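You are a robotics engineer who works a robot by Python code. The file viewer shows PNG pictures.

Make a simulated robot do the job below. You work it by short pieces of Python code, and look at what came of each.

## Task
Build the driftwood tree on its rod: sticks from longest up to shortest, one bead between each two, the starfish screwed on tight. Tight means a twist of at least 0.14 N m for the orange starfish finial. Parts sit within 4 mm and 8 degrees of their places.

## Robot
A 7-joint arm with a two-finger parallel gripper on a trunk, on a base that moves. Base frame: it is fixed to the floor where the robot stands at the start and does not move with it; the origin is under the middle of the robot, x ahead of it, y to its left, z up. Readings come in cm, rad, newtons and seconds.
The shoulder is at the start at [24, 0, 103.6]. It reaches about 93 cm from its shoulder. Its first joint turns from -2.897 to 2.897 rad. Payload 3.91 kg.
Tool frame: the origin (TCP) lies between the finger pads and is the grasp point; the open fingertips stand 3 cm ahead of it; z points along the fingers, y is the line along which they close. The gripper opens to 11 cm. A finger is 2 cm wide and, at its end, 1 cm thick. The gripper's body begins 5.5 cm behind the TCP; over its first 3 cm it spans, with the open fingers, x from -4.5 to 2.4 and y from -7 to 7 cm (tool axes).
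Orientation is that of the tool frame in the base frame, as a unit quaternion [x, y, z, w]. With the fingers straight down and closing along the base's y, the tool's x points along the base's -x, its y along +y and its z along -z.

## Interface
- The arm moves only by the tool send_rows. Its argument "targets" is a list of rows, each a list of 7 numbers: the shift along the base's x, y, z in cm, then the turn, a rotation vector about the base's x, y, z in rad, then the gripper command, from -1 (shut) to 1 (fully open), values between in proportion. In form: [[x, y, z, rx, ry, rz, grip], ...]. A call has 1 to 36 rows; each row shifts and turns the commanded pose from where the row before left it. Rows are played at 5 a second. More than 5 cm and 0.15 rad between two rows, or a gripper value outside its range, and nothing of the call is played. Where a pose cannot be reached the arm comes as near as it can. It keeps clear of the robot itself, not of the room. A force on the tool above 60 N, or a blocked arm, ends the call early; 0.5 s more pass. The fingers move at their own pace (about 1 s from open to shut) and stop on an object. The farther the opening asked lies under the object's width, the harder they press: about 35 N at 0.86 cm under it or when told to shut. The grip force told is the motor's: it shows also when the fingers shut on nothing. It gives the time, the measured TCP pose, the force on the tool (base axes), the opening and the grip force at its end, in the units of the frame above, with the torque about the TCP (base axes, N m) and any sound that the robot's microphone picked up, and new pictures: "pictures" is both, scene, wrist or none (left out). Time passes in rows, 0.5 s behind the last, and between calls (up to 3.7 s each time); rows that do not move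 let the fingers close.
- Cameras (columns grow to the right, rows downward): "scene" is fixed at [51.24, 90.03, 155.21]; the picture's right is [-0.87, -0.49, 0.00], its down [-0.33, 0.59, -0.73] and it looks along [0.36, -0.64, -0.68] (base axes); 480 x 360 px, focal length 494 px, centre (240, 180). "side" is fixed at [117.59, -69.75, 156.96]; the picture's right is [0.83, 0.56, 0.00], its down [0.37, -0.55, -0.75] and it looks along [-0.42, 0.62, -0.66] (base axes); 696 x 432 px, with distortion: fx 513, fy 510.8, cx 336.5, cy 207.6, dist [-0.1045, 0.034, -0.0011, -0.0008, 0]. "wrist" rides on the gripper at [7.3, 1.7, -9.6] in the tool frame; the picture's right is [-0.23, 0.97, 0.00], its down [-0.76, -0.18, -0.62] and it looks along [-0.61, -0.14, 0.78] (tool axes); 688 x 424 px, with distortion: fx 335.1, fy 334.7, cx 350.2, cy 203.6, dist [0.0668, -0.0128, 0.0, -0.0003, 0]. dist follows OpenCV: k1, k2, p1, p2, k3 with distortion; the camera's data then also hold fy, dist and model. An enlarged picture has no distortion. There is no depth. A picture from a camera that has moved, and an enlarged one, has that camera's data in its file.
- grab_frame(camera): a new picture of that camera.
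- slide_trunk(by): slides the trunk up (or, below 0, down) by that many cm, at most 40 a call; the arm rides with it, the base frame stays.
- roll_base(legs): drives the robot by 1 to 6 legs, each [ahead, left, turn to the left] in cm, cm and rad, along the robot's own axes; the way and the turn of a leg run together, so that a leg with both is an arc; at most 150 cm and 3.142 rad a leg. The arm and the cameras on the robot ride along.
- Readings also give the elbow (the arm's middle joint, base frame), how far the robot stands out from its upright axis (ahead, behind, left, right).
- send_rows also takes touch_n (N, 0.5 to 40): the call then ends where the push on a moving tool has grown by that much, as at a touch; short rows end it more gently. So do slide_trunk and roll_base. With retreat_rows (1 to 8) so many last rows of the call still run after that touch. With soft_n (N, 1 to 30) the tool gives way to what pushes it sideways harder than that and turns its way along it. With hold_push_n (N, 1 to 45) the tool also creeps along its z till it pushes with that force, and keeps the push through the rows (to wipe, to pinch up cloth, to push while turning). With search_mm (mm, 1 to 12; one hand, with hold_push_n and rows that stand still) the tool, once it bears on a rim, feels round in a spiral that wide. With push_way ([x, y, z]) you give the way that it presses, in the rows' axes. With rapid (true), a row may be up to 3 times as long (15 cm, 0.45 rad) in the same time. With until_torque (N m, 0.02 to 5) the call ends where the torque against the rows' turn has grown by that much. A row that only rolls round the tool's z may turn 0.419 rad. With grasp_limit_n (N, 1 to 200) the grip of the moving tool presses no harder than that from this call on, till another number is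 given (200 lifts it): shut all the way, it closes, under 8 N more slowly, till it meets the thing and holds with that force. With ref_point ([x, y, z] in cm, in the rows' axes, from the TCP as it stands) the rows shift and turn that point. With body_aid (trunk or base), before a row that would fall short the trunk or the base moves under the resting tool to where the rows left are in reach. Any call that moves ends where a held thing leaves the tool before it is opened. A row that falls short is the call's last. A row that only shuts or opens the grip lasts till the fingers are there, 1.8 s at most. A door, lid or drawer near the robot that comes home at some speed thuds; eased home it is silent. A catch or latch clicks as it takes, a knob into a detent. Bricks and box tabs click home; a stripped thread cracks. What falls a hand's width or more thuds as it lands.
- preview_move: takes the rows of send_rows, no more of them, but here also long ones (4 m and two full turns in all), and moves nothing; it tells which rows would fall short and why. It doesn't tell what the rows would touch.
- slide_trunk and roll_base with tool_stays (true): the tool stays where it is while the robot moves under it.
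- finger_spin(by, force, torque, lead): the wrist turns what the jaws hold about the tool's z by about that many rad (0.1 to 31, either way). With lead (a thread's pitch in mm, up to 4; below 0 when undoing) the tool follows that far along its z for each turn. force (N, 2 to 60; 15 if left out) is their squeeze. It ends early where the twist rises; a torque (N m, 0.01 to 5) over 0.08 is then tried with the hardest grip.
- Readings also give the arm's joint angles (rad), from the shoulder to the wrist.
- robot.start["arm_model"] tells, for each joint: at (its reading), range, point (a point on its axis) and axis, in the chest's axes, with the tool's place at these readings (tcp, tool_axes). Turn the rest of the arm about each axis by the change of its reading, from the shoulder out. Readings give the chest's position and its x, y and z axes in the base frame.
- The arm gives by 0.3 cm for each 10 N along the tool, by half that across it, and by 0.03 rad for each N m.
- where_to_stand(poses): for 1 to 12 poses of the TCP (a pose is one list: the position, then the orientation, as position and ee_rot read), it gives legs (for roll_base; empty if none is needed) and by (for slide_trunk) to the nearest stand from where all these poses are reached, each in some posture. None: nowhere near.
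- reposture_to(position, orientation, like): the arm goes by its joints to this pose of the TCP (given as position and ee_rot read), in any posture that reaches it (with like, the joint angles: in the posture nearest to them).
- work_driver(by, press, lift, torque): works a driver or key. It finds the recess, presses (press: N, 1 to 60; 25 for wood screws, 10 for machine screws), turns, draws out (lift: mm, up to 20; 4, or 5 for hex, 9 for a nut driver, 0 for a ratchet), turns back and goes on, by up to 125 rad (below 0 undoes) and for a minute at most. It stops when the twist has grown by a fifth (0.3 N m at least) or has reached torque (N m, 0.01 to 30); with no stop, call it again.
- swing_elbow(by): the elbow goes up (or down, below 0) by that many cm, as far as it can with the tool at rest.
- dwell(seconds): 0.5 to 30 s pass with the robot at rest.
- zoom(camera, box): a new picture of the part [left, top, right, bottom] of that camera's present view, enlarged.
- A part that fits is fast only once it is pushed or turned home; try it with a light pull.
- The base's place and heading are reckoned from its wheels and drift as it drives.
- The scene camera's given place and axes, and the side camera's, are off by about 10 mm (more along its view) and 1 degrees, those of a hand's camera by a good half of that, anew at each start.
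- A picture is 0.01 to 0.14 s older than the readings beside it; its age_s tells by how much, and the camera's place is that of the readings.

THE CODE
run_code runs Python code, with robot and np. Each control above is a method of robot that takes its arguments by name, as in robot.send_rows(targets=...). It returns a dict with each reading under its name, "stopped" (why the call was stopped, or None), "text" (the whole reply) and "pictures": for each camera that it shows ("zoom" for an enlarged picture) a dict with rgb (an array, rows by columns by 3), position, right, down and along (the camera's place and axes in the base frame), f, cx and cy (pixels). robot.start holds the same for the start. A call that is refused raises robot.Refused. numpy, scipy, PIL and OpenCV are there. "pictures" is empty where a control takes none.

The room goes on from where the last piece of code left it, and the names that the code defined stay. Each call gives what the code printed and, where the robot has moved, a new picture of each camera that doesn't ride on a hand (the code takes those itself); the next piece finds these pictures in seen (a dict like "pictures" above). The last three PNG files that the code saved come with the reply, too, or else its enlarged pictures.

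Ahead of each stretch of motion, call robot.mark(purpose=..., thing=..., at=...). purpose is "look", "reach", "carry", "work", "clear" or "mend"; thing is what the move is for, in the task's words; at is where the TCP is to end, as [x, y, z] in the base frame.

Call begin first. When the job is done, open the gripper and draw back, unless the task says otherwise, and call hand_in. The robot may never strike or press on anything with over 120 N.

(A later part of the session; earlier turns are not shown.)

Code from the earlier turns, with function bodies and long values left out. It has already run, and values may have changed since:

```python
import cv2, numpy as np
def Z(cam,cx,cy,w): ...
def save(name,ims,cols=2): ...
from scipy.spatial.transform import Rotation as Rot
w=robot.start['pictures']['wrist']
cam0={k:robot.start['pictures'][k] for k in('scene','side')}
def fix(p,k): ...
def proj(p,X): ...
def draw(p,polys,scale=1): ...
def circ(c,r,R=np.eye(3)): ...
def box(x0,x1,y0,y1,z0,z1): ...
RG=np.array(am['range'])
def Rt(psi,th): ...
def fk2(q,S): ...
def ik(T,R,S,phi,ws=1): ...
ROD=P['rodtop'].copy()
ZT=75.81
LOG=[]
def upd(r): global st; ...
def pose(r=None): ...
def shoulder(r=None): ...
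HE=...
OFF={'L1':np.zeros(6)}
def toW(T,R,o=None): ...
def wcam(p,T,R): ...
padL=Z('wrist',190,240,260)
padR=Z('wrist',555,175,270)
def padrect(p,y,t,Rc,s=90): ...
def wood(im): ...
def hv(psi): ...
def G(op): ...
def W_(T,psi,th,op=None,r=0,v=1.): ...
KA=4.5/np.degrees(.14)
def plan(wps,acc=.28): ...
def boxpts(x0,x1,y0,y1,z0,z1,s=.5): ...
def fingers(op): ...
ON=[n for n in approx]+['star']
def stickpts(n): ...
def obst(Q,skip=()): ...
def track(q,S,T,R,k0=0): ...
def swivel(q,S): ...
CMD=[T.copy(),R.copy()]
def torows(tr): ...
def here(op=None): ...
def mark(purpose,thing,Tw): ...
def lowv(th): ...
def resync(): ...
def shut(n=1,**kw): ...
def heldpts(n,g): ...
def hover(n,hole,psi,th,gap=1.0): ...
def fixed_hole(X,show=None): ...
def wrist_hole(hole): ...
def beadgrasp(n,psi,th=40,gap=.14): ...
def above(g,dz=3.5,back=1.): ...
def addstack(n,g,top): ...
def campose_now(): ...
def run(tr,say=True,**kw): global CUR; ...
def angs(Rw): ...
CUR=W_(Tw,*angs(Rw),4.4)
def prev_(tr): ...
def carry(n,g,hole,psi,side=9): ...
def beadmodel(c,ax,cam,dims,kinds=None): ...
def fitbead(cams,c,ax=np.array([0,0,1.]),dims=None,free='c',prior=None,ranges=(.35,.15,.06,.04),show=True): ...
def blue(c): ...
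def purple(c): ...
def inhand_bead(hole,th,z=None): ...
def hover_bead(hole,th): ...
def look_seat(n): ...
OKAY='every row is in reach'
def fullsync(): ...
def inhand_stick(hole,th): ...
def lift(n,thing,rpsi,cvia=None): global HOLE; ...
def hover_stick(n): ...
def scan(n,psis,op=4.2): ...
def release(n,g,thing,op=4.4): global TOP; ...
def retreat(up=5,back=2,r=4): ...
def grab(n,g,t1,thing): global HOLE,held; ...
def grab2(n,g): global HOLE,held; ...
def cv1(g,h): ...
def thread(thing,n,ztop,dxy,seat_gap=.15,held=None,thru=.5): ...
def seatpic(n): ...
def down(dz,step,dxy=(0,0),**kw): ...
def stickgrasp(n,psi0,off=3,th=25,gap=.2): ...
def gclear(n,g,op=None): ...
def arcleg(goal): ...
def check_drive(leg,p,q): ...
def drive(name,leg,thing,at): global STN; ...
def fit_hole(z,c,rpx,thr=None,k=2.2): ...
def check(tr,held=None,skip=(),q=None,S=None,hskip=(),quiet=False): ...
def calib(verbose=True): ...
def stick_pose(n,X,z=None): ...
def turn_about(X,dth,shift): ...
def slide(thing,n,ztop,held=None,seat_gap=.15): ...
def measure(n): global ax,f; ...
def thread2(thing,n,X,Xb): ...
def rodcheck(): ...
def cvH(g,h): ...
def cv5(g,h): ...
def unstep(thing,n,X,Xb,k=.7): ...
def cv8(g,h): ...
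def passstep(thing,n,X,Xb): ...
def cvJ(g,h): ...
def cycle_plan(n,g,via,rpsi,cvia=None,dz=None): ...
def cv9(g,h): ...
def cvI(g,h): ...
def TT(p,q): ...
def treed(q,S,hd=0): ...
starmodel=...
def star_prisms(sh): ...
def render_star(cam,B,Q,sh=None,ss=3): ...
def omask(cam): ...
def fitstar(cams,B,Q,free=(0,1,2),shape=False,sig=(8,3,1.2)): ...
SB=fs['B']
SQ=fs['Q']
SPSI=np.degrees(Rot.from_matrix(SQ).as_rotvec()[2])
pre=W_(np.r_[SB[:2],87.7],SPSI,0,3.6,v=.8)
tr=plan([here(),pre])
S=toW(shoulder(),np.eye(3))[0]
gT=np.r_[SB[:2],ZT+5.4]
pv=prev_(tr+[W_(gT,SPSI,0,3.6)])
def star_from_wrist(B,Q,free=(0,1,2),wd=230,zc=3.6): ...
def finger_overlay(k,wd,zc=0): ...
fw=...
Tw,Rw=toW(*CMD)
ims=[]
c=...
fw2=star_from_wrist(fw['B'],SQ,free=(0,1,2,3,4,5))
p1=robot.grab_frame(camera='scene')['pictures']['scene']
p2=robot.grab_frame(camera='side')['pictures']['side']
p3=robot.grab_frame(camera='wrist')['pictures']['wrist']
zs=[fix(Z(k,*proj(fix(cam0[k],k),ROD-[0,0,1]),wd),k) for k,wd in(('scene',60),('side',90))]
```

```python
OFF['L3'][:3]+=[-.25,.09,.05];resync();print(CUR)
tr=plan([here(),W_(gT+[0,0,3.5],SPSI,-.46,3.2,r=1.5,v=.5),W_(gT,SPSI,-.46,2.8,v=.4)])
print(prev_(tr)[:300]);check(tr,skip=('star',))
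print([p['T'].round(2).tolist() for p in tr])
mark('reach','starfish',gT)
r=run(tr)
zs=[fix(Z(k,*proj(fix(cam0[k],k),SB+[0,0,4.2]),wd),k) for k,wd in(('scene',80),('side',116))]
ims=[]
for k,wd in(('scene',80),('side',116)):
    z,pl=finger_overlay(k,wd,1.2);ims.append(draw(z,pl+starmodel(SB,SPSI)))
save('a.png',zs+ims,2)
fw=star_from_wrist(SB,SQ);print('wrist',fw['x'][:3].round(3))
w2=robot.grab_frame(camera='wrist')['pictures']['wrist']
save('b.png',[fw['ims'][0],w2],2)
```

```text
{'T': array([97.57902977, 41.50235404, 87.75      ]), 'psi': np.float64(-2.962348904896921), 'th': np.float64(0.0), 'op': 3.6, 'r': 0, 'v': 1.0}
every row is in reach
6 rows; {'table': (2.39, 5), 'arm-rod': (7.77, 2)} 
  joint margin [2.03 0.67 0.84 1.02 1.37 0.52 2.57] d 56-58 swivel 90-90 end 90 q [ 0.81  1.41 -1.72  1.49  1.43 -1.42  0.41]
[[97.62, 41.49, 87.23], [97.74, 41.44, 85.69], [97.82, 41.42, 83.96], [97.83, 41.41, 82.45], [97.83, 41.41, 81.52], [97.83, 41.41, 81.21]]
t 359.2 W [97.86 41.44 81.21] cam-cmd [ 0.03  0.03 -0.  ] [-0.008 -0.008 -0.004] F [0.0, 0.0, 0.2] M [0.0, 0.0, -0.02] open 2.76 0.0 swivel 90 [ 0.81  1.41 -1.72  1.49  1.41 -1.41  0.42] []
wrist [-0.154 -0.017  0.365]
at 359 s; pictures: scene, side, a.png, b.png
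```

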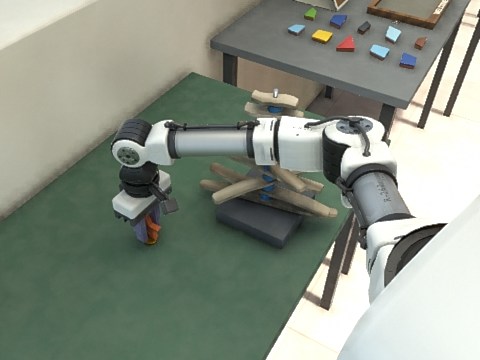

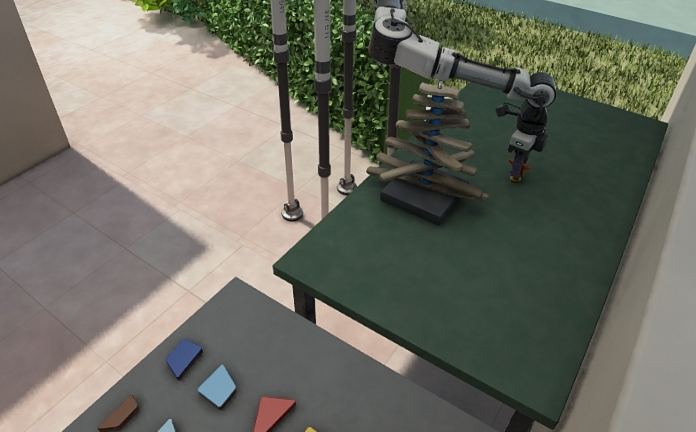

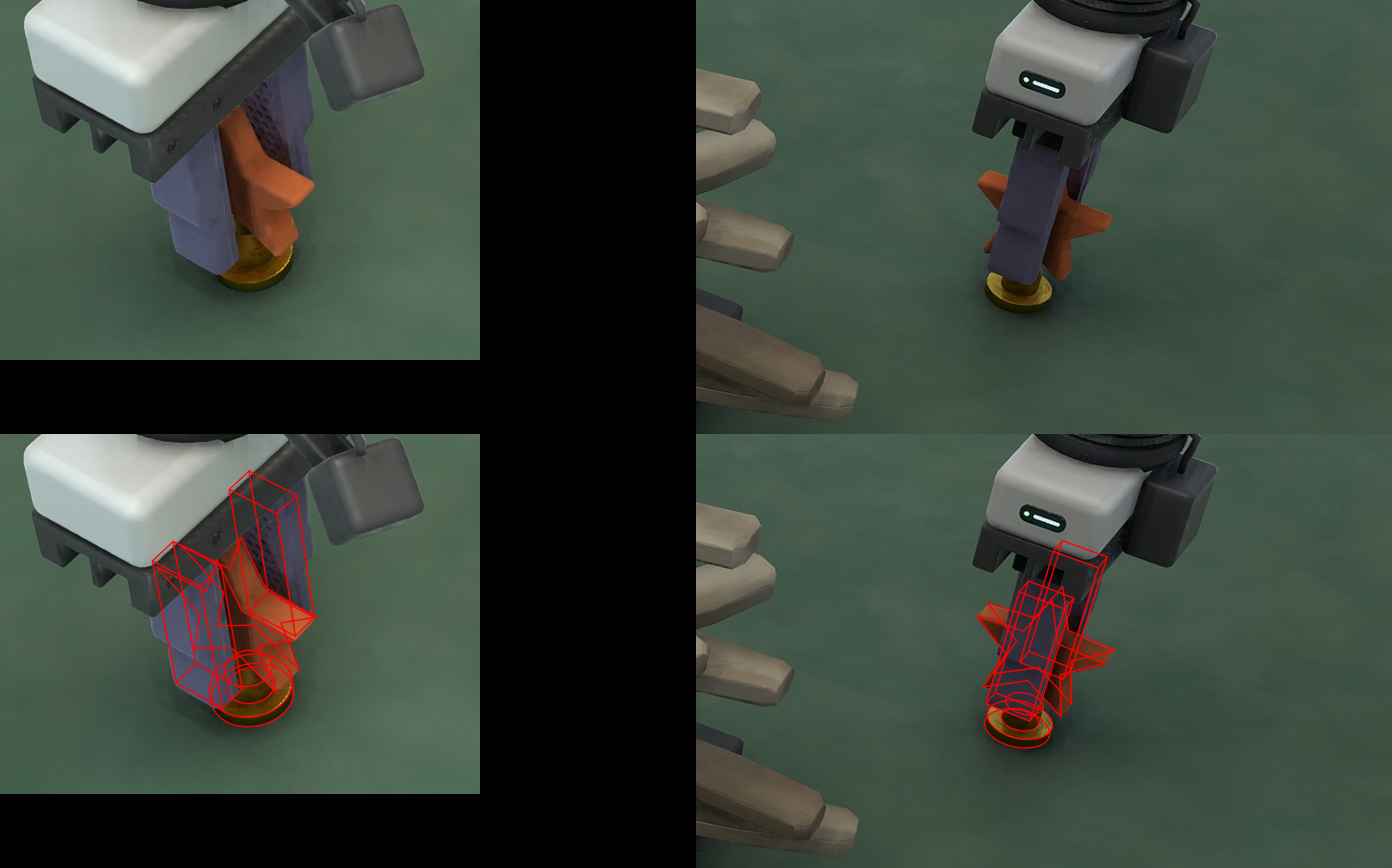

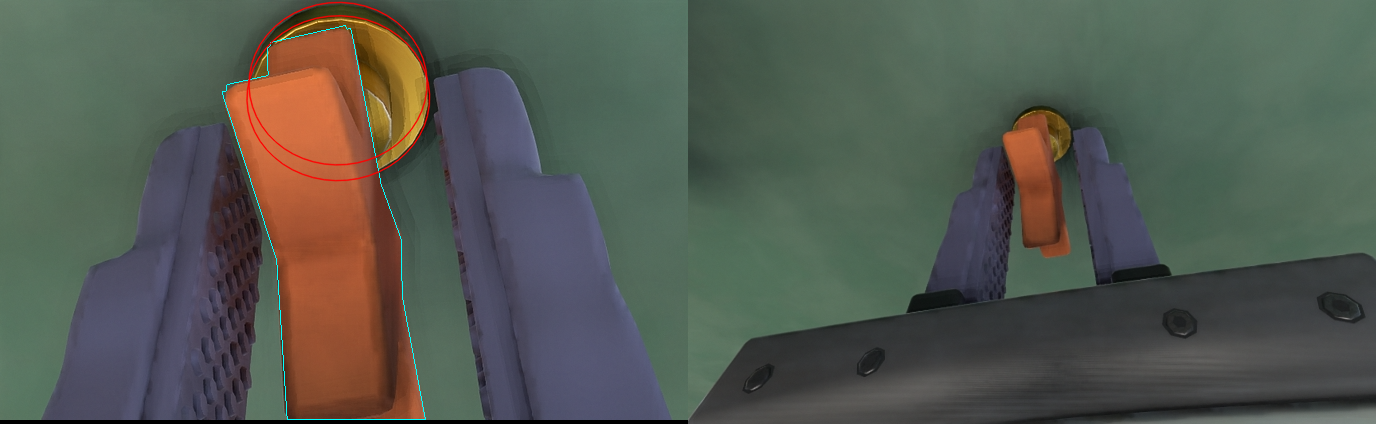

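```python
fw=star_from_wrist(SB,SQ,free=(0,1),wd=330,zc=4.2);print('wrist xy',fw['x'][:3].round(3))
fw3=star_from_wrist(SB,SQ,free=(0,1,2),wd=330,zc=4.2);print('wrist xyz',fw3['x'][:3].round(3))
ims=[]
for k,wd in(('scene',50),('side',70)):
    z,pl=finger_overlay(k,wd,1.6);sc=1.45 if k=='scene' else 1
    ims.append(cv2.resize(draw(z,pl,scale=1.45 if k=='scene' else 1),None,fx=1,fy=1))
zs=[fix(Z(k,*proj(fix(cam0[k],k),SB+[0,0,4.2]),wd),k) for k,wd in(('scene',60),('side',90))]
ff=fitstar(zs,SB,SQ,free=(0,1,2),sig=(4,1.5));print('fixed',ff['x'][:3].round(3))
save('a.png',ims+ff['ims'],2)
save('b.png',[fw['ims'][0],fw3['ims'][0]],2)
print(st['ee_rot'],st['position'],toW(*pose())[0])
```

```text
wrist xy [ 0.027 -0.086  0.   ]
wrist xyz [-0.086 -0.051  0.15 ]
fixed [-0.015 -0.009 -0.03 ]
[0.028, 1.0, -0.003, 0.002] [98.28, 42.86, 81.27] [97.86631587 41.48122877 81.2579518 ]
at 359 s; pictures: a.png, b.png
```

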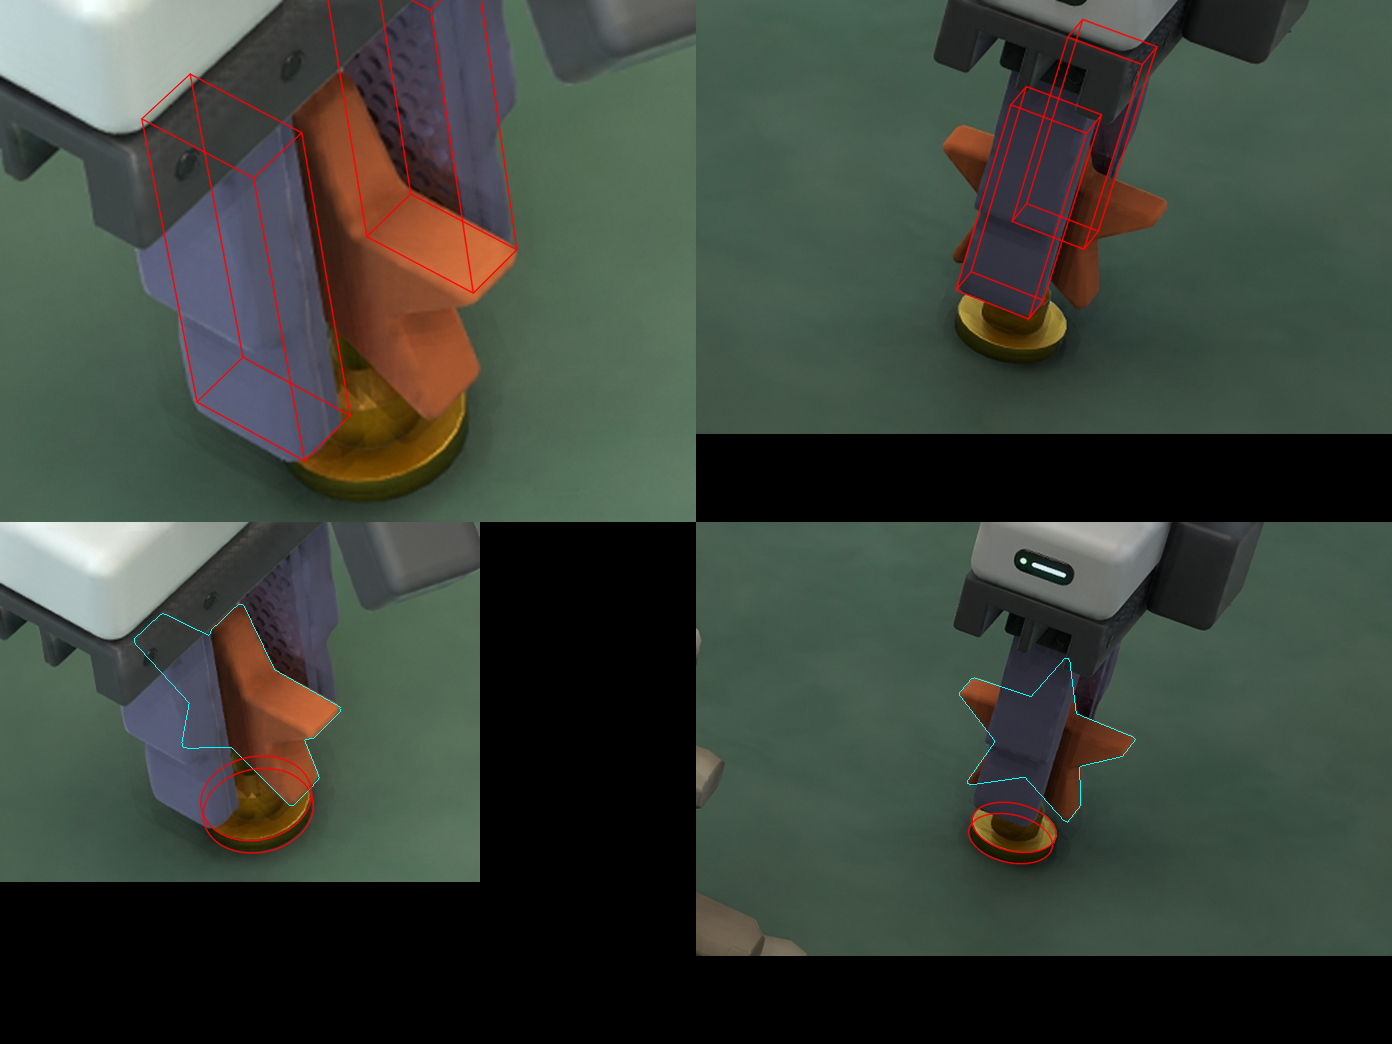

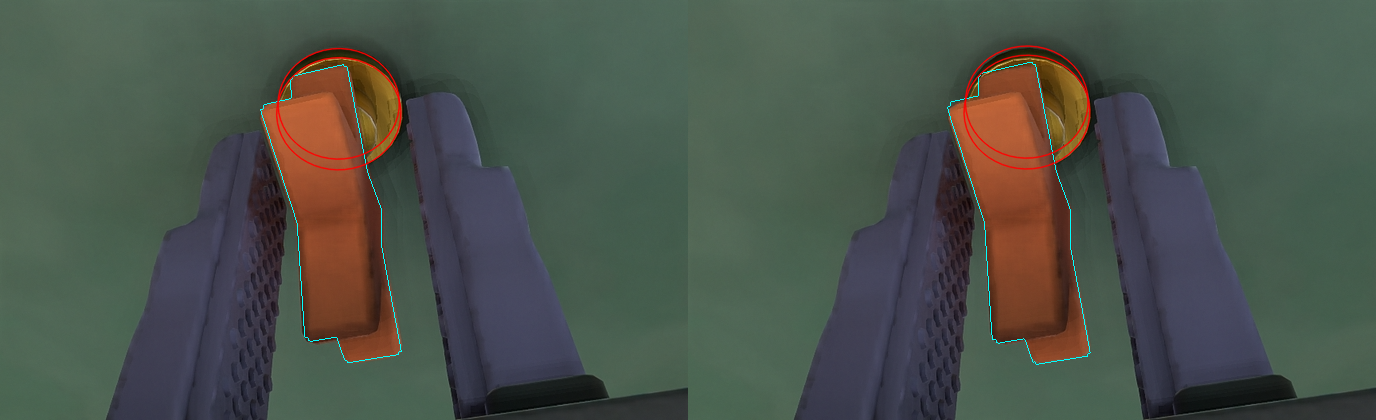

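```python
print([(l.get('opening'),l.get('gripper_force')) for l in LOG[-12:]])
mark('reach','starfish',gT)
r=run([here(0)])
print(r['text'])
zs=[fix(Z(k,*proj(fix(cam0[k],k),SB+[0,0,4.2]),wd),k) for k,wd in(('scene',60),('side',90))]
ff=fitstar(zs,SB,SQ,free=(0,1,2),sig=(4,1.5));print('fixed',ff['x'][:3].round(3))
fw=star_from_wrist(SB,SQ,free=(0,1),wd=330,zc=4.2);print('wrist xy',fw['x'][:3].round(3))
fw3=star_from_wrist(SB,SQ,free=(0,1,2),wd=330,zc=4.2);print('wrist xyz',fw3['x'][:3].round(3))
save('a.png',ff['ims']+[fw['ims'][0],fw3['ims'][0]],2)
Tw,Rw=toW(*CMD);wz_grip=Z('wrist',*proj(wcam(w,Tw,Rw),SB+[0,0,4.2]),330);grip_pose=(Tw.copy(),Rw.copy());grip_fix=ff
```

```text
[(5.25, 0.1), (5.25, 0.0), (2.98, 34.7), (2.98, 34.3), (2.98, 34.8), (2.98, 34.9), (2.98, 35.5), (4.35, 0.1), (3.57, 0.1), (3.57, 0.0), (3.57, 0.0), (2.76, 0.0)]
t 360.0 W [97.84 41.47 81.21] cam-cmd [ 0.01  0.05 -0.  ] [-0.007 -0.008 -0.004] F [0.9, -0.2, -0.4] M [-0.01, 0.03, -0.04] open 1.2 35.1 swivel 90 [ 0.81  1.41 -1.72  1.49  1.41 -1.41  0.42] []
clock: 360.0
position: [98.26, 42.88, 81.27]
ee_rot: [0.028, 1.0, -0.003, 0.002]
contact_force: [0.9, -0.2, -0.4]
mean force: [-0.28, -0.09, 0.07]
ft_torque: [-0.01, 0.03, -0.04]
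opening: 1.2
gripper_force: 35.1
joint angles: [0.813, 1.407, -1.719, 1.494, 1.41, -1.41, 0.421]
elbow: [63.52, 33.42, 108.18]
joints allow a turn about the tool's z of: [2.618, -3.316]
trunk travel left (down, up): [-65.8, 2.5]
robot x, y, heading: [23.68, 72.59, -0.342]
stands out: [85.3, 34.0, 34.0, 34.0]
chest position: [36.85, 67.98, 114.4]
chest axes: [[0.9421, -0.3354, 0.0], [0.3354, 0.9421, 0.0], [0.0, 0.0, 1.0]]
fixed [-0.021  0.133 -0.048]
wrist xy [0.064 0.015 0.   ]
wrist xyz [-0.075  0.069  0.205]
at 360 s; pictures: scene, side, a.png
```

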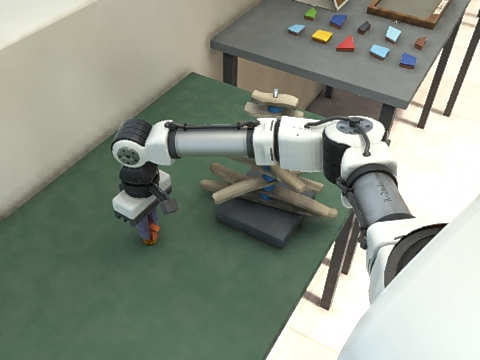

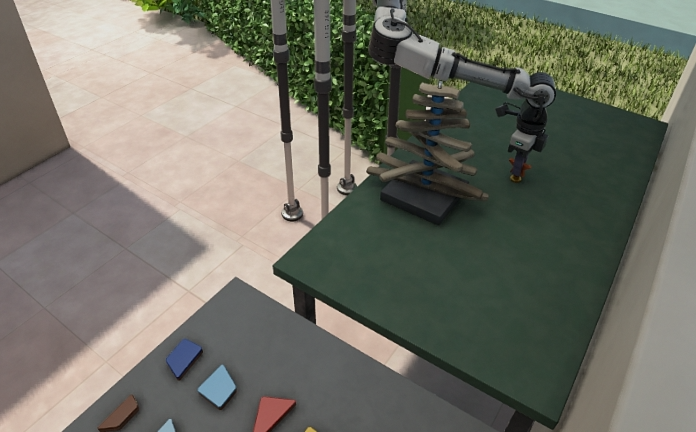

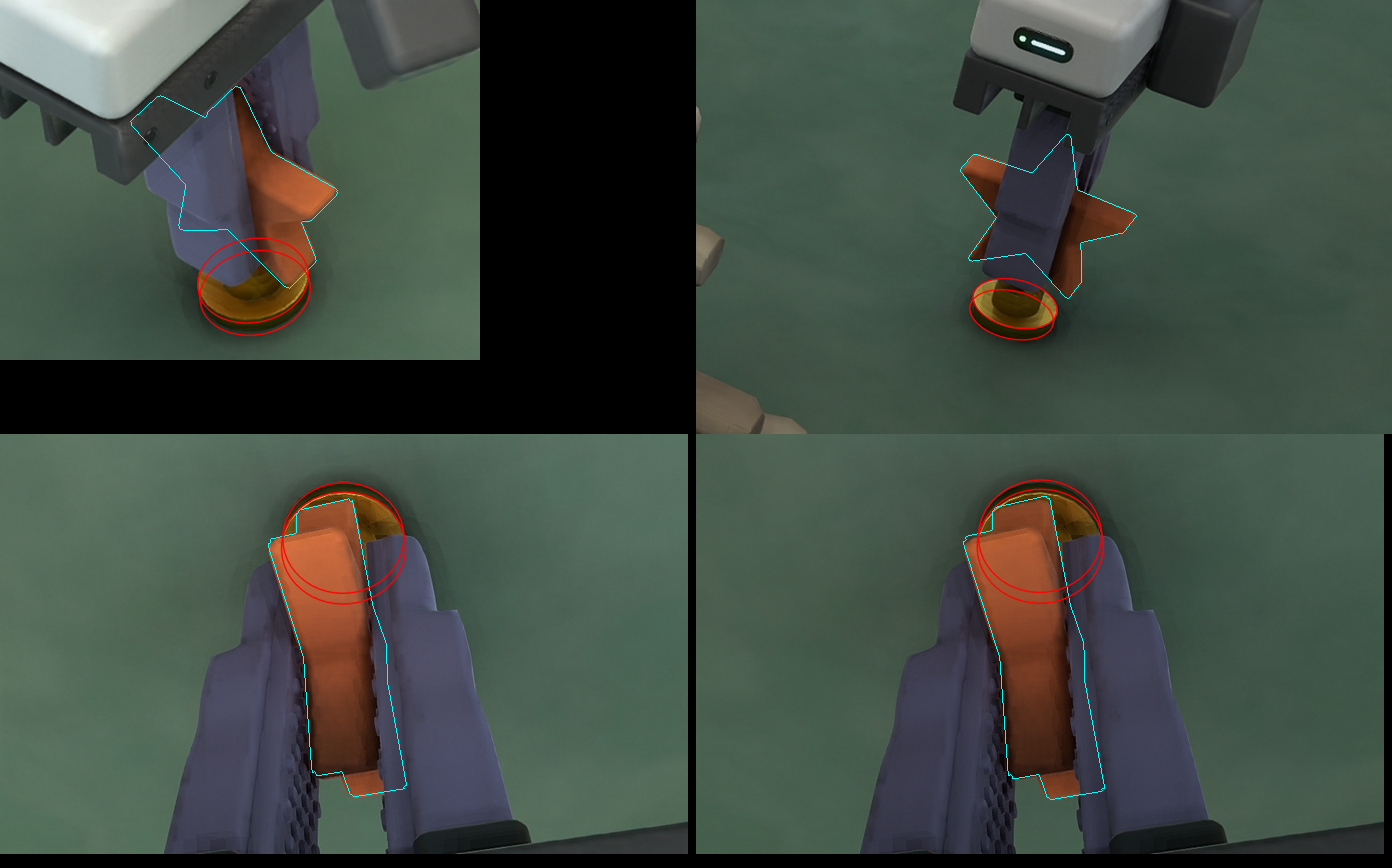

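```python
print(RG[6],KA)
S=toW(shoulder(),np.eye(3))[0];hd=st['robot x, y, heading'][2]
HOV=ROD+[0,0,5.4+1.2]
for ps_ in(0,60,120,150,160):
    q=ik(HOV,Rt(ps_,0),S,np.radians(90));print(ps_,None if q is None else (q+[hd,0,0,0,0,0,0]).round(2),None if q is None else fk2(q,S)[2].round(1))
heldstar=np.vstack([np.c_[l[:,0],l[:,1],5.4-l[:,2]] for l in starmodel(np.zeros(3),0)])
def carry_path(pe):
    return plan([here(0),W_(gT+[0,0,9],SPSI,-.46,0,r=6,v=.8),W_([92.5,35.2,109],SPSI+(pe-SPSI)*.5,0,0,r=10),W_(HOV+[.6,.7,4.2],pe-3,0,0,r=3.5),W_(HOV,pe,0,0,v=.45)])
tr=carry_path(150)
print(prev_(tr)[:600]);_=check(tr,held=heldstar,skip=('star',))
for p in tr: print(p['T'].round(1),round(p['psi'],1))
```

```text
[-3.00197  3.00197] 0.5609986881410345
0 [ 1.3   1.82 -1.33  1.49  1.81 -1.82 -0.09] [ 46.9  28.5 124.2]
60 [ 1.3   1.82 -1.33  1.49  1.81 -1.82 -1.13] [ 46.9  28.5 124.2]
120 [ 1.3   1.82 -1.33  1.49  1.81 -1.82 -2.18] [ 46.9  28.5 124.2]
150 [ 1.3   1.82 -1.33  1.49  1.81 -1.82 -2.71] [ 46.9  28.5 124.2]
160 [ 1.3   1.82 -1.33  1.49  1.81 -1.82 -2.88] [ 46.9  28.5 124.2]
every row is in reach
28 rows; {'held-table': (0.64, 0), 'held-rod': (1.59, 27), 'held-on_sI': (2.49, 27), 'arm-rod': (7.87, 1)} 
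  joint margin [1.6  0.39 0.85 0.98 1.12 0.03 0.32] d 56-59 swivel 90-100 end 100 q [ 1.26  1.71 -1.2   1.49  1.69 -1.94 -2.68]
[97.8 41.4 81.8] -3.0
[97.8 41.4 83.7] -3.0
[97.8 41.4 86.7] -2.5
[97.7 41.2 89.4] -0.5
[97.4 40.9 91.4] 2.9
[97.  40.5 93. ] 8.2
[96.5 39.9 94.8] 15.7
[96.  39.3 96.7] 23.6
[95.4 38.6 98.7] 31.6
[ 94.9  38.  100.6] 39.5
[ 94.3  37.3 102.6] 47.4
[ 93.8  36.7 104.5] 55.4
[ 93.2  36.  106.4] 63.3
[ 92.4  35.1 108.1] 71.2
[ 91.5  34.1 109.5] 79.2
[ 90.5  32.9 110.6] 87.1
[ 89.4  31.6 111.6] 95.0
[ 88.2  30.2 112.5] 103.0
[ 87.   28.9 113.5] 110.9
[ 85.9  27.5 114.4] 118.8
[ 84.7  26.2 115.4] 126.8
[ 83.7  25.  116.2] 133.8
[ 82.9  24.1 116.9] 139.5
[ 82.2  23.3 117.2] 143.9
[ 81.7  22.7 116.5] 146.9
[ 81.4  22.3 115. ] 148.9
[ 81.2  22.1 114. ] 149.7
[ 81.2  22.1 113.6] 150.0
at 360 s; pictures: scene, side
```

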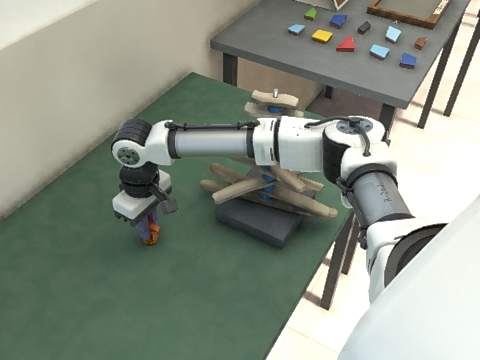

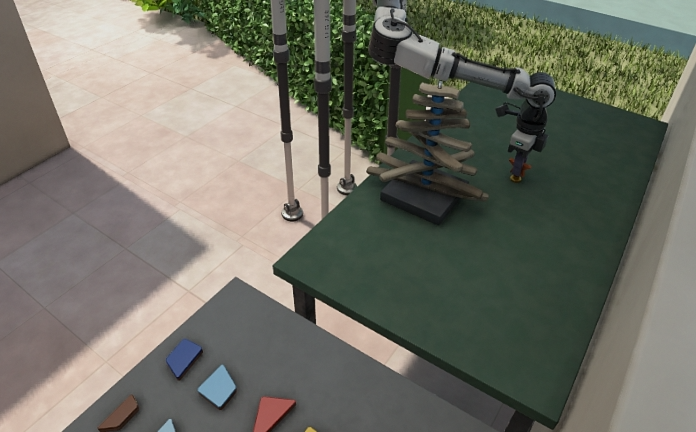

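```python
print(RG)
def carry_path(pe):
    return plan([here(0),W_(gT+[0,0,9],SPSI,-.46,0,r=6,v=.8),W_([92.5,35.2,109.5],SPSI+(pe-SPSI)*.52,0,0,r=10),W_(HOV+[.8,.9,3.0],pe-3,0,0,r=3.0),W_(HOV,pe,0,0,v=.45)])
tr=carry_path(150)
print(prev_(tr)[:600]);_=check(tr,held=heldstar,skip=('star',))
for p in tr[12:]: print(p['T'].round(1),round(p['psi'],1),{k:round(float(v),1) for k,v in obst(p['T']+heldstar@Rt(p['psi'],p['th']).T,('star',)).items() if v<6})
for zz in(1.2,2.5):
    full=tr[1::2]+[tr[-1]]+[W_(HOV-[0,0,zz],ps_,0,0) for ps_ in np.linspace(150,-165,15)]
    print(len(full),prev_(full)[:500])
```

```text
[[-2.86234  2.86234]
 [-1.15192  2.16421]
 [-2.56563  2.56563]
 [ 0.03491  2.56563]
 [-2.86234  2.86234]
 [-2.00713  2.00713]
 [-3.00197  3.00197]]
every row is in reach
28 rows; {'held-table': (0.61, 0), 'held-rod': (1.59, 27), 'held-on_sI': (2.49, 27), 'table': (2.98, 0), 'arm-rod': (7.88, 1)} 
  joint margin [1.6  0.41 0.85 0.98 1.12 0.04 0.32] d 56-58 swivel 90-100 end 100 q [ 1.26  1.71 -1.21  1.49  1.69 -1.94 -2.68]
[ 93.5  36.4 105.8] 61.2 {}
[ 92.9  35.7 107.5] 69.0 {}
[ 92.1  34.8 109. ] 76.7 {}
[ 91.2  33.7 110.1] 84.5 {}
[ 90.1  32.5 111.1] 92.3 {}
[ 89.   31.1 111.9] 100.1 {}
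[ 87.8  29.8 112.6] 107.8 {'on_sI': 5.2}
[ 86.7  28.4 113.4] 115.6 {'on_sJ': 5.8, 'on_sI': 4.0}
[ 85.5  27.1 114.2] 123.4 {'rod': 5.2, 'on_sJ': 6.0, 'on_sI': 3.5}
[ 84.4  25.8 115. ] 130.9 {'rod': 4.1, 'on_b9': 5.8, 'on_sI': 3.9}
[ 83.4  24.7 115.6] 137.2 {'rod': 3.6, 'on_sI': 4.5}
[ 82.7  23.8 116.1] 142.2 {'rod': 3.8, 'on_sI': 5.0}
[ 82.1  23.1 116. ] 146.0 {'rod': 3.6, 'on_sI': 4.9}
[ 81.5  22.5 114.9] 148.5 {'rod': 2.6, 'on_b9': 5.3, 'on_sI': 3.8}
[ 81.2  22.2 113.9] 149.7 {'rod': 1.8, 'on_sJ': 5.6, 'on_b9': 4.3, 'on_sI': 2.8}
[ 81.2  22.1 113.6] 150.0 {'rod': 1.6, 'on_sJ': 5.3, 'on_b9': 4.0, 'on_sI': 2.5}
30 every row is in reach
30 every row is in reach
at 360 s; pictures: scene, side
```

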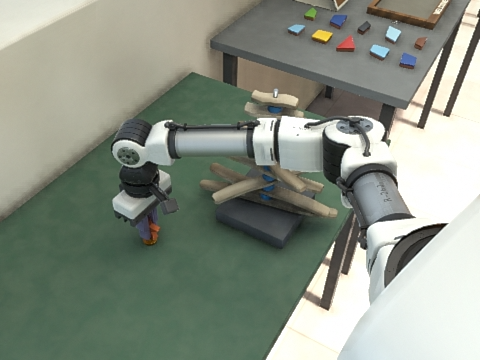

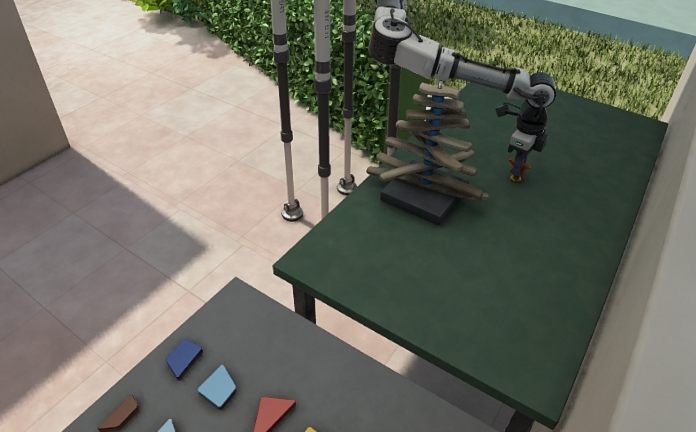

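```python
mark('carry','starfish',HOV)
r=run(tr)
if 'star' in ON: ON.remove('star')
print(r['text'])
def star_fixed(free=(0,1,2),sig=(6,3,1.5),zc=3.0):
    Tw,Rw=toW(*CMD);B0=Tw+5.4*Rw[:,2];Q0=Rw@np.diag([-1.,1,-1])
    zs=[fix(Z(k,*proj(fix(cam0[k],k),B0+[0,0,zc]),wd),k) for k,wd in(('scene',80),('side',90))]
    f=fitstar(zs,B0,Q0,free=free,sig=sig);f['zs']=zs;return f
ff=star_fixed();print(ff['x'][:3].round(3),ff['B'].round(3),'rod',ROD)
zs=[fix(Z(k,*proj(fix(cam0[k],k),ROD+[0,0,.7]),wd),k) for k,wd in(('scene',40),('side',50))]
save('a.png',ff['ims']+[draw(z,[circ(ROD-[0,0,.1],.4),circ(ff['B'],1.4),circ(ff['B']+[0,0,.5],1.4)]) for z in zs],2)
w2=robot.grab_frame(camera='wrist')['pictures']['wrist'];Tw,Rw=toW(*CMD)
wz=Z('wrist',*proj(wcam(w,Tw,Rw),ROD+[0,0,2]),200)
save('b.png',[w2,wz],2)
```

```text
t 366.1 W [ 81.29  22.13 113.64] cam-cmd [0.14 0.05 0.05] [ 0.008  0.005 -0.011] F [-0.5, -0.8, 0.2] M [-0.02, -0.02, -0.01] open 1.2 34.2 swivel 90 [ 1.28  1.83 -1.32  1.47  1.82 -1.84 -2.7 ] []
clock: 366.1
position: [81.52, 23.49, 113.72]
ee_rot: [0.964, -0.265, -0.006, -0.002]
contact_force: [-0.5, -0.8, 0.2]
ft_torque: [-0.02, -0.02, -0.01]
opening: 1.2
gripper_force: 34.2
joint angles: [1.285, 1.826, -1.325, 1.473, 1.815, -1.843, -2.695]
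elbow: [47.72, 29.9, 124.3]
joints allow a turn about the tool's z of: [2.793, -0.175]
trunk travel left (down, up): [-65.8, 2.5]
robot x, y, heading: [23.68, 72.59, -0.342]
stands out: [80.9, 34.0, 34.0, 38.8]
chest position: [36.78, 67.96, 114.17]
chest axes: [[0.9421, -0.3354, 0.0], [0.3354, 0.9421, 0.0], [0.0, 0.0, 1.0]]
[-0.067  0.074  0.045] [ 81.084  22.16  108.237] rod [ 81.15162524  22.08668116 106.99187819]
at 366 s; pictures: scene, side, a.png, b.png
```

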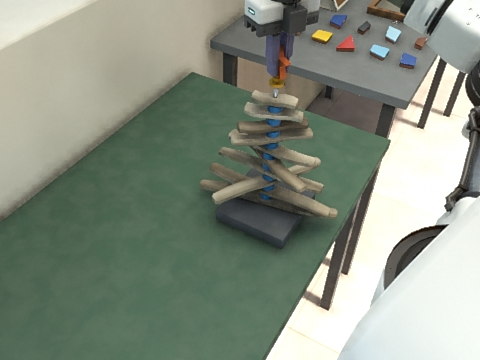

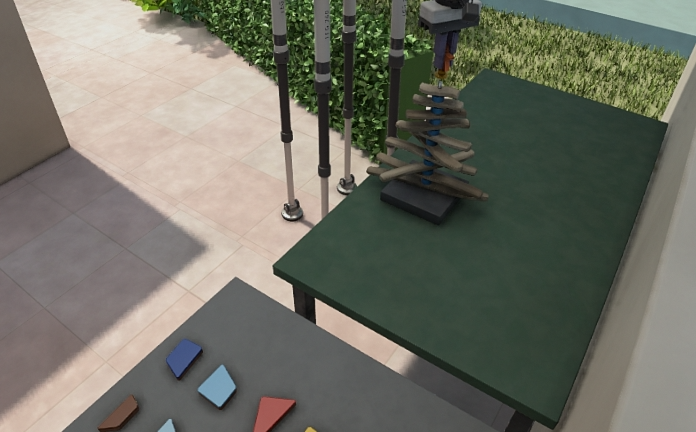

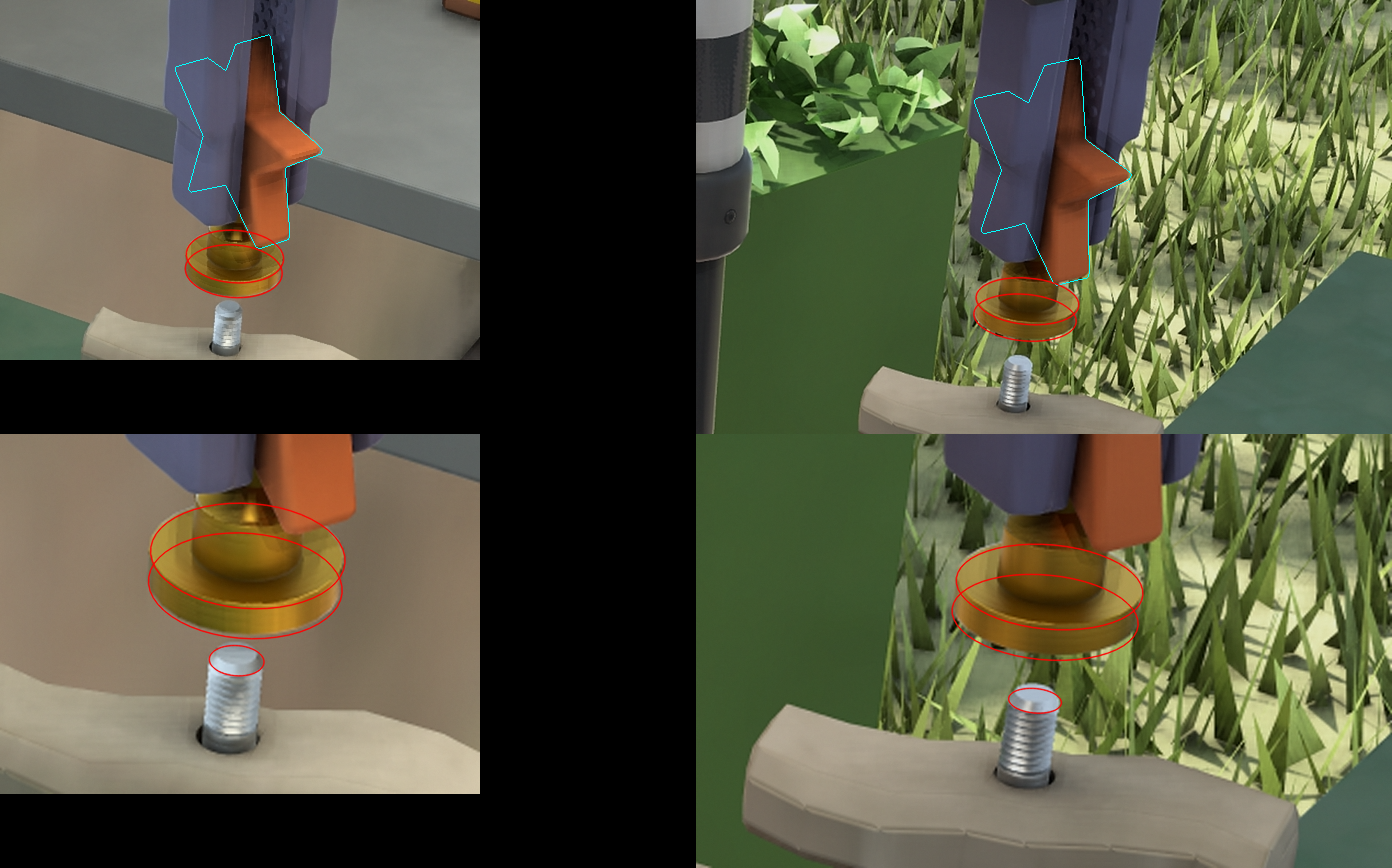

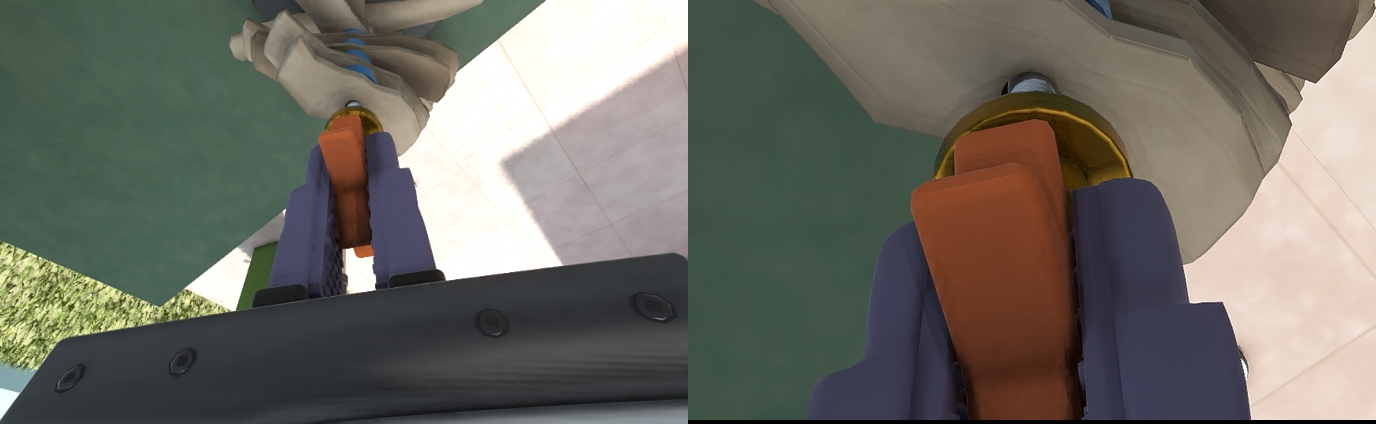

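```python
from scipy.spatial import ConvexHull
from scipy.ndimage import map_coordinates
def hull_pts(z,P3,step=2.):
    uv=proj(z,P3);h=uv[ConvexHull(uv).vertices];h=np.vstack([h,h[:1]]);s=np.r_[0,np.cumsum(np.linalg.norm(np.diff(h,axis=0),axis=1))]
    t=np.arange(0,s[-1],step);p=np.c_[np.interp(t,s,h[:,0]),np.interp(t,s,h[:,1])];d=np.roll(p,-1,0)-np.roll(p,1,0);n=np.c_[d[:,1],-d[:,0]];n/=np.linalg.norm(n,axis=1)[:,None]
    n*=np.sign(((p-p.mean(0))*n).sum(1))[:,None];return p,n
def shiftfit(z,feat,P3,sel,rng=9):
    p,n=hull_pts(z,P3);k=sel(p,n);p,n=p[k],n[k];best=(-1e9,)
    def sc(du,dv,dr):
        q=p+[du,dv]+dr*n;g=lambda x:map_coordinates(feat,[x[:,1]-.5,x[:,0]-.5],order=1)
        return np.mean(g(q-1.5*n)-g(q+1.5*n))
    for du in np.arange(-rng,rng+.1,1):
        for dv in np.arange(-rng,rng+.1,1):
            for dr in(-2,0,2):
                v=sc(du,dv,dr)
                if v>best[0]: best=(v,du,dv,dr)
    from scipy.optimize import minimize
    o=minimize(lambda x:-sc(*x),best[1:],method='Nelder-Mead',options=dict(initial_simplex=np.array(best[1:])+np.vstack([np.zeros(3),np.eye(3)*.7])))
    return o.x,-o.fun,p+o.x[:2]+o.x[2]*n
def goldf(z):
    c=cv2.GaussianBlur(z['rgb'].astype('f4'),(0,0),.8);return np.clip(((c[...,0]-c[...,2])/(c[...,0]+c[...,2]+8)-.25)/.45,0,1)*np.clip((c[...,0]-.85*c[...,1])/(c[...,0]+5)/.12,0,1)
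def steelf(z):
    c=cv2.GaussianBlur(z['rgb'].astype('f4'),(0,0),.8);return np.clip(((c[...,2]-c[...,0])/(c[...,0]+c[...,2]+8)+.1)/.14,0,1)
def flange_fit(B,zs=None,tip=True):
    zs=zs or [fix(Z(k,*proj(fix(cam0[k],k),B-[0,0,.5]),wd),k) for k,wd in(('scene',40),('side',50))]
    F=[];Rr=[];ims=[]
    for z in zs:
        im=z['rgb'].copy();ppc=z['f']/((B-z['position'])@z['along'])
        x,v,pp=shiftfit(z,goldf(z),np.vstack([circ(B,1.4),circ(B+[0,0,.5],1.4)]),lambda p,n:n[:,1]>-.35);F.append(proj(z,B)+x[:2])
        for q in pp: im[int(q[1]),int(q[0])]=(255,0,0)
        s='flange %s %.2f'%((x/ppc).round(3),v)
        if tip:
            x,v,pp=shiftfit(z,steelf(z),np.vstack([circ(ROD,.3),circ(ROD-[0,0,.1],.4),circ(ROD-[0,0,.8],.4)]),lambda p,n:n[:,1]<.25);Rr.append(proj(z,ROD)+x[:2])
            for q in pp: im[int(q[1]),int(q[0])]=(255,0,0)
            s+=' | tip %s %.2f'%((x/ppc).round(3),v)
        print(s);ims.append(im)
    def tri2(U,X0):
        from scipy.optimize import least_squares
        o=least_squares(lambda X:np.concatenate([(proj(z,X)-u)/(z['f']/((X0-z['position'])@z['along'])) for z,u in zip(zs,U)]),X0);return o.x,o.fun
    Bf,e=tri2(F,B);out=dict(B=Bf,ims=ims,zs=zs);print('flange',Bf.round(3),e.round(3))
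    if tip: Rf,e=tri2(Rr,ROD);out['tip']=Rf;print('tip',Rf.round(3),e.round(3),'flange-tip',(Bf-Rf).round(3))
    return out
fl=flange_fit(ff['B']+[0,0,.04])
save('a.png',fl['ims']+[np.dstack([(f(z)*255).astype('u1') for f in(goldf,steelf,steelf)]) for z in fl['zs']],2)
```

```text
flange [-0.02   0.005 -0.048] 0.47 | tip [-0.011 -0.02  -0.006] 0.78
flange [-0.01   0.024 -0.076] 0.42 | tip [-0.007 -0.037 -0.017] 0.88
flange [ 81.096  22.148 108.259] [0.013 0.002 0.013 0.001]
tip [ 81.146  22.1   107.023] [0.012 0.002 0.012 0.001] flange-tip [-0.05   0.047  1.235]
at 366 s; pictures: a.png
```

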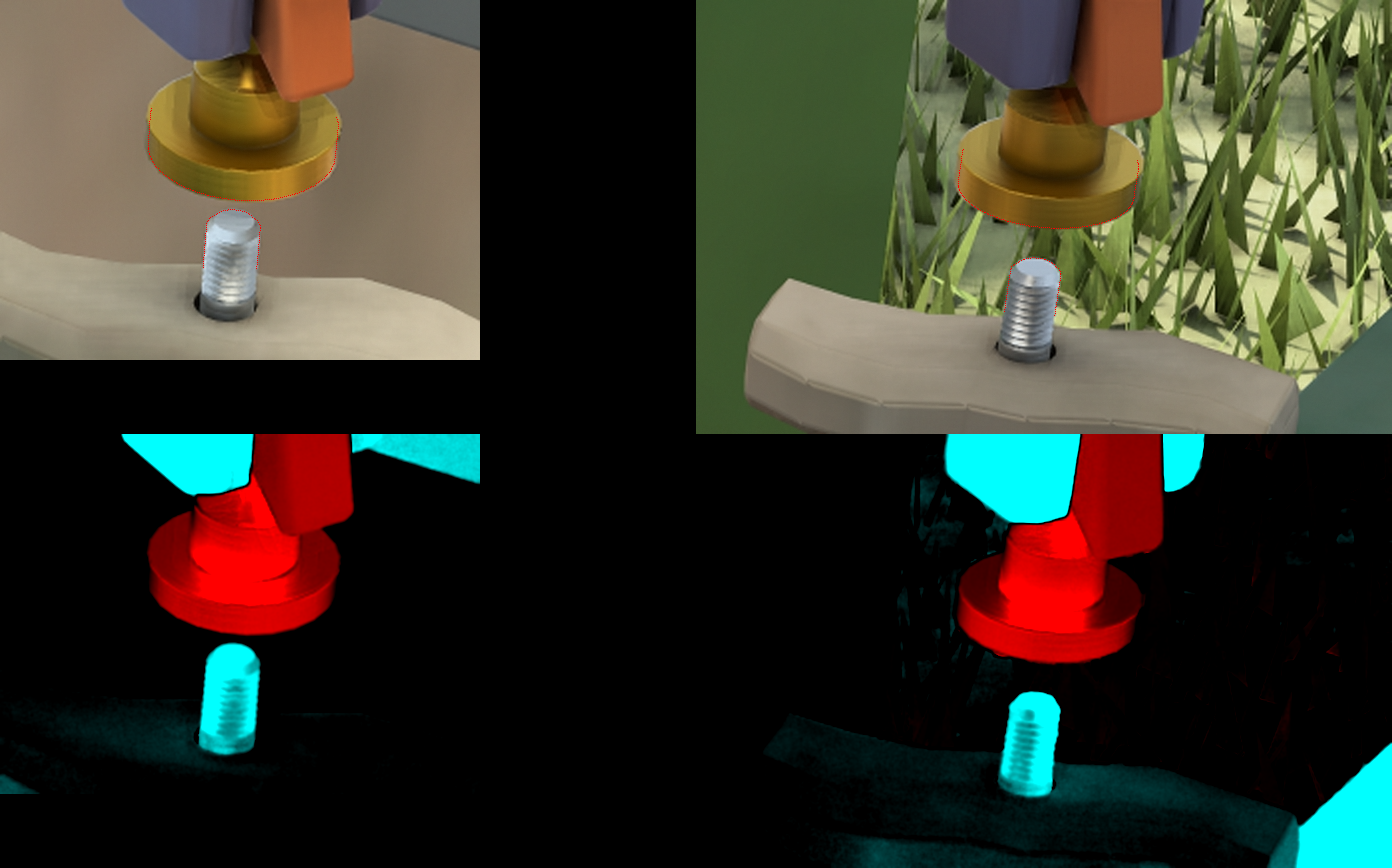

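```python
TIP=fl['tip'].copy();FL0=fl['B']-toW(*CMD)[0];print(FL0)
mark('carry','starfish',HOV-[0,0,1.4])
r=down(1.9,.2,dxy=(.04,-.04),touch_n=2.5)
print(r['text']);print(CUR)
Tm,Rm,_=campose_now();Bp=toW(*CMD)[0]+FL0;print('pred',Bp,Bp-TIP)
fl=flange_fit(Bp,tip=False);print('flange-tip',(fl['B']-TIP).round(3))
ff=star_fixed();print(ff['x'][:3].round(3),(ff['B']-TIP).round(3))
save('a.png',fl['ims']+ff['ims'],2)
```

```text
[-0.05536031  0.06107907 -5.33335239]
STOPPED stopped in row 9: the force on the tool changed by as much as was asked; the commanded pos
t 368.3 W [ 81.39  22.09 112.39] cam-cmd [0.2  0.04 0.  ] [ 0.007  0.005 -0.011] F [0.4, -0.1, -0.2] M [-0.04, -0.01, 0.03] open 1.2 35.4 swivel 91 [ 1.29  1.8  -1.33  1.49  1.8  -1.83 -2.69] []
clock: 368.3
position: [81.59, 23.43, 112.4]
ee_rot: [0.964, -0.265, -0.006, -0.002]
contact_force: [0.4, -0.1, -0.2]
ft_torque: [-0.04, -0.01, 0.03]
opening: 1.2
gripper_force: 35.4
joint angles: [1.29, 1.803, -1.333, 1.492, 1.798, -1.829, -2.688]
elbow: [47.73, 29.72, 123.48]
joints allow a turn about the tool's z of: [3.142, -0.175]
trunk travel left (down, up): [-65.7, 2.6]
robot x, y, heading: [23.67, 72.59, -0.342]
stands out: [80.9, 34.0, 34.0, 39.0]
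chest position: [36.78, 67.96, 114.17]
chest axes: [[0.9421, -0.3354, 0.0], [0.3354, 0.9421, 0.0], [0.0, 0.0, 1.0]]
stopped in row 9: the force on the tool changed by as much as was asked; the commanded pose now lies on the row's line, as far along as the tool got
{'T': array([ 81.19162524,  22.04668116, 112.38656285]), 'psi': np.float64(150.0), 'th': np.float64(0.0), 'op': 0, 'r': 0, 'v': 1.0}
pred [ 81.13626493  22.10776023 107.05321046] [-0.01009717  0.0072648   0.03005594]
flange [ 0.023  0.122 -0.047] 0.49
flange [-0.077  0.099 -0.077] 0.47
flange [ 81.084  22.111 106.927] [0.014 0.002 0.013 0.002]
flange-tip [-0.062  0.01  -0.096]
[-0.121  0.077 -0.09 ] [-0.076  0.023 -0.127]
at 368 s; pictures: scene, side, a.png
```

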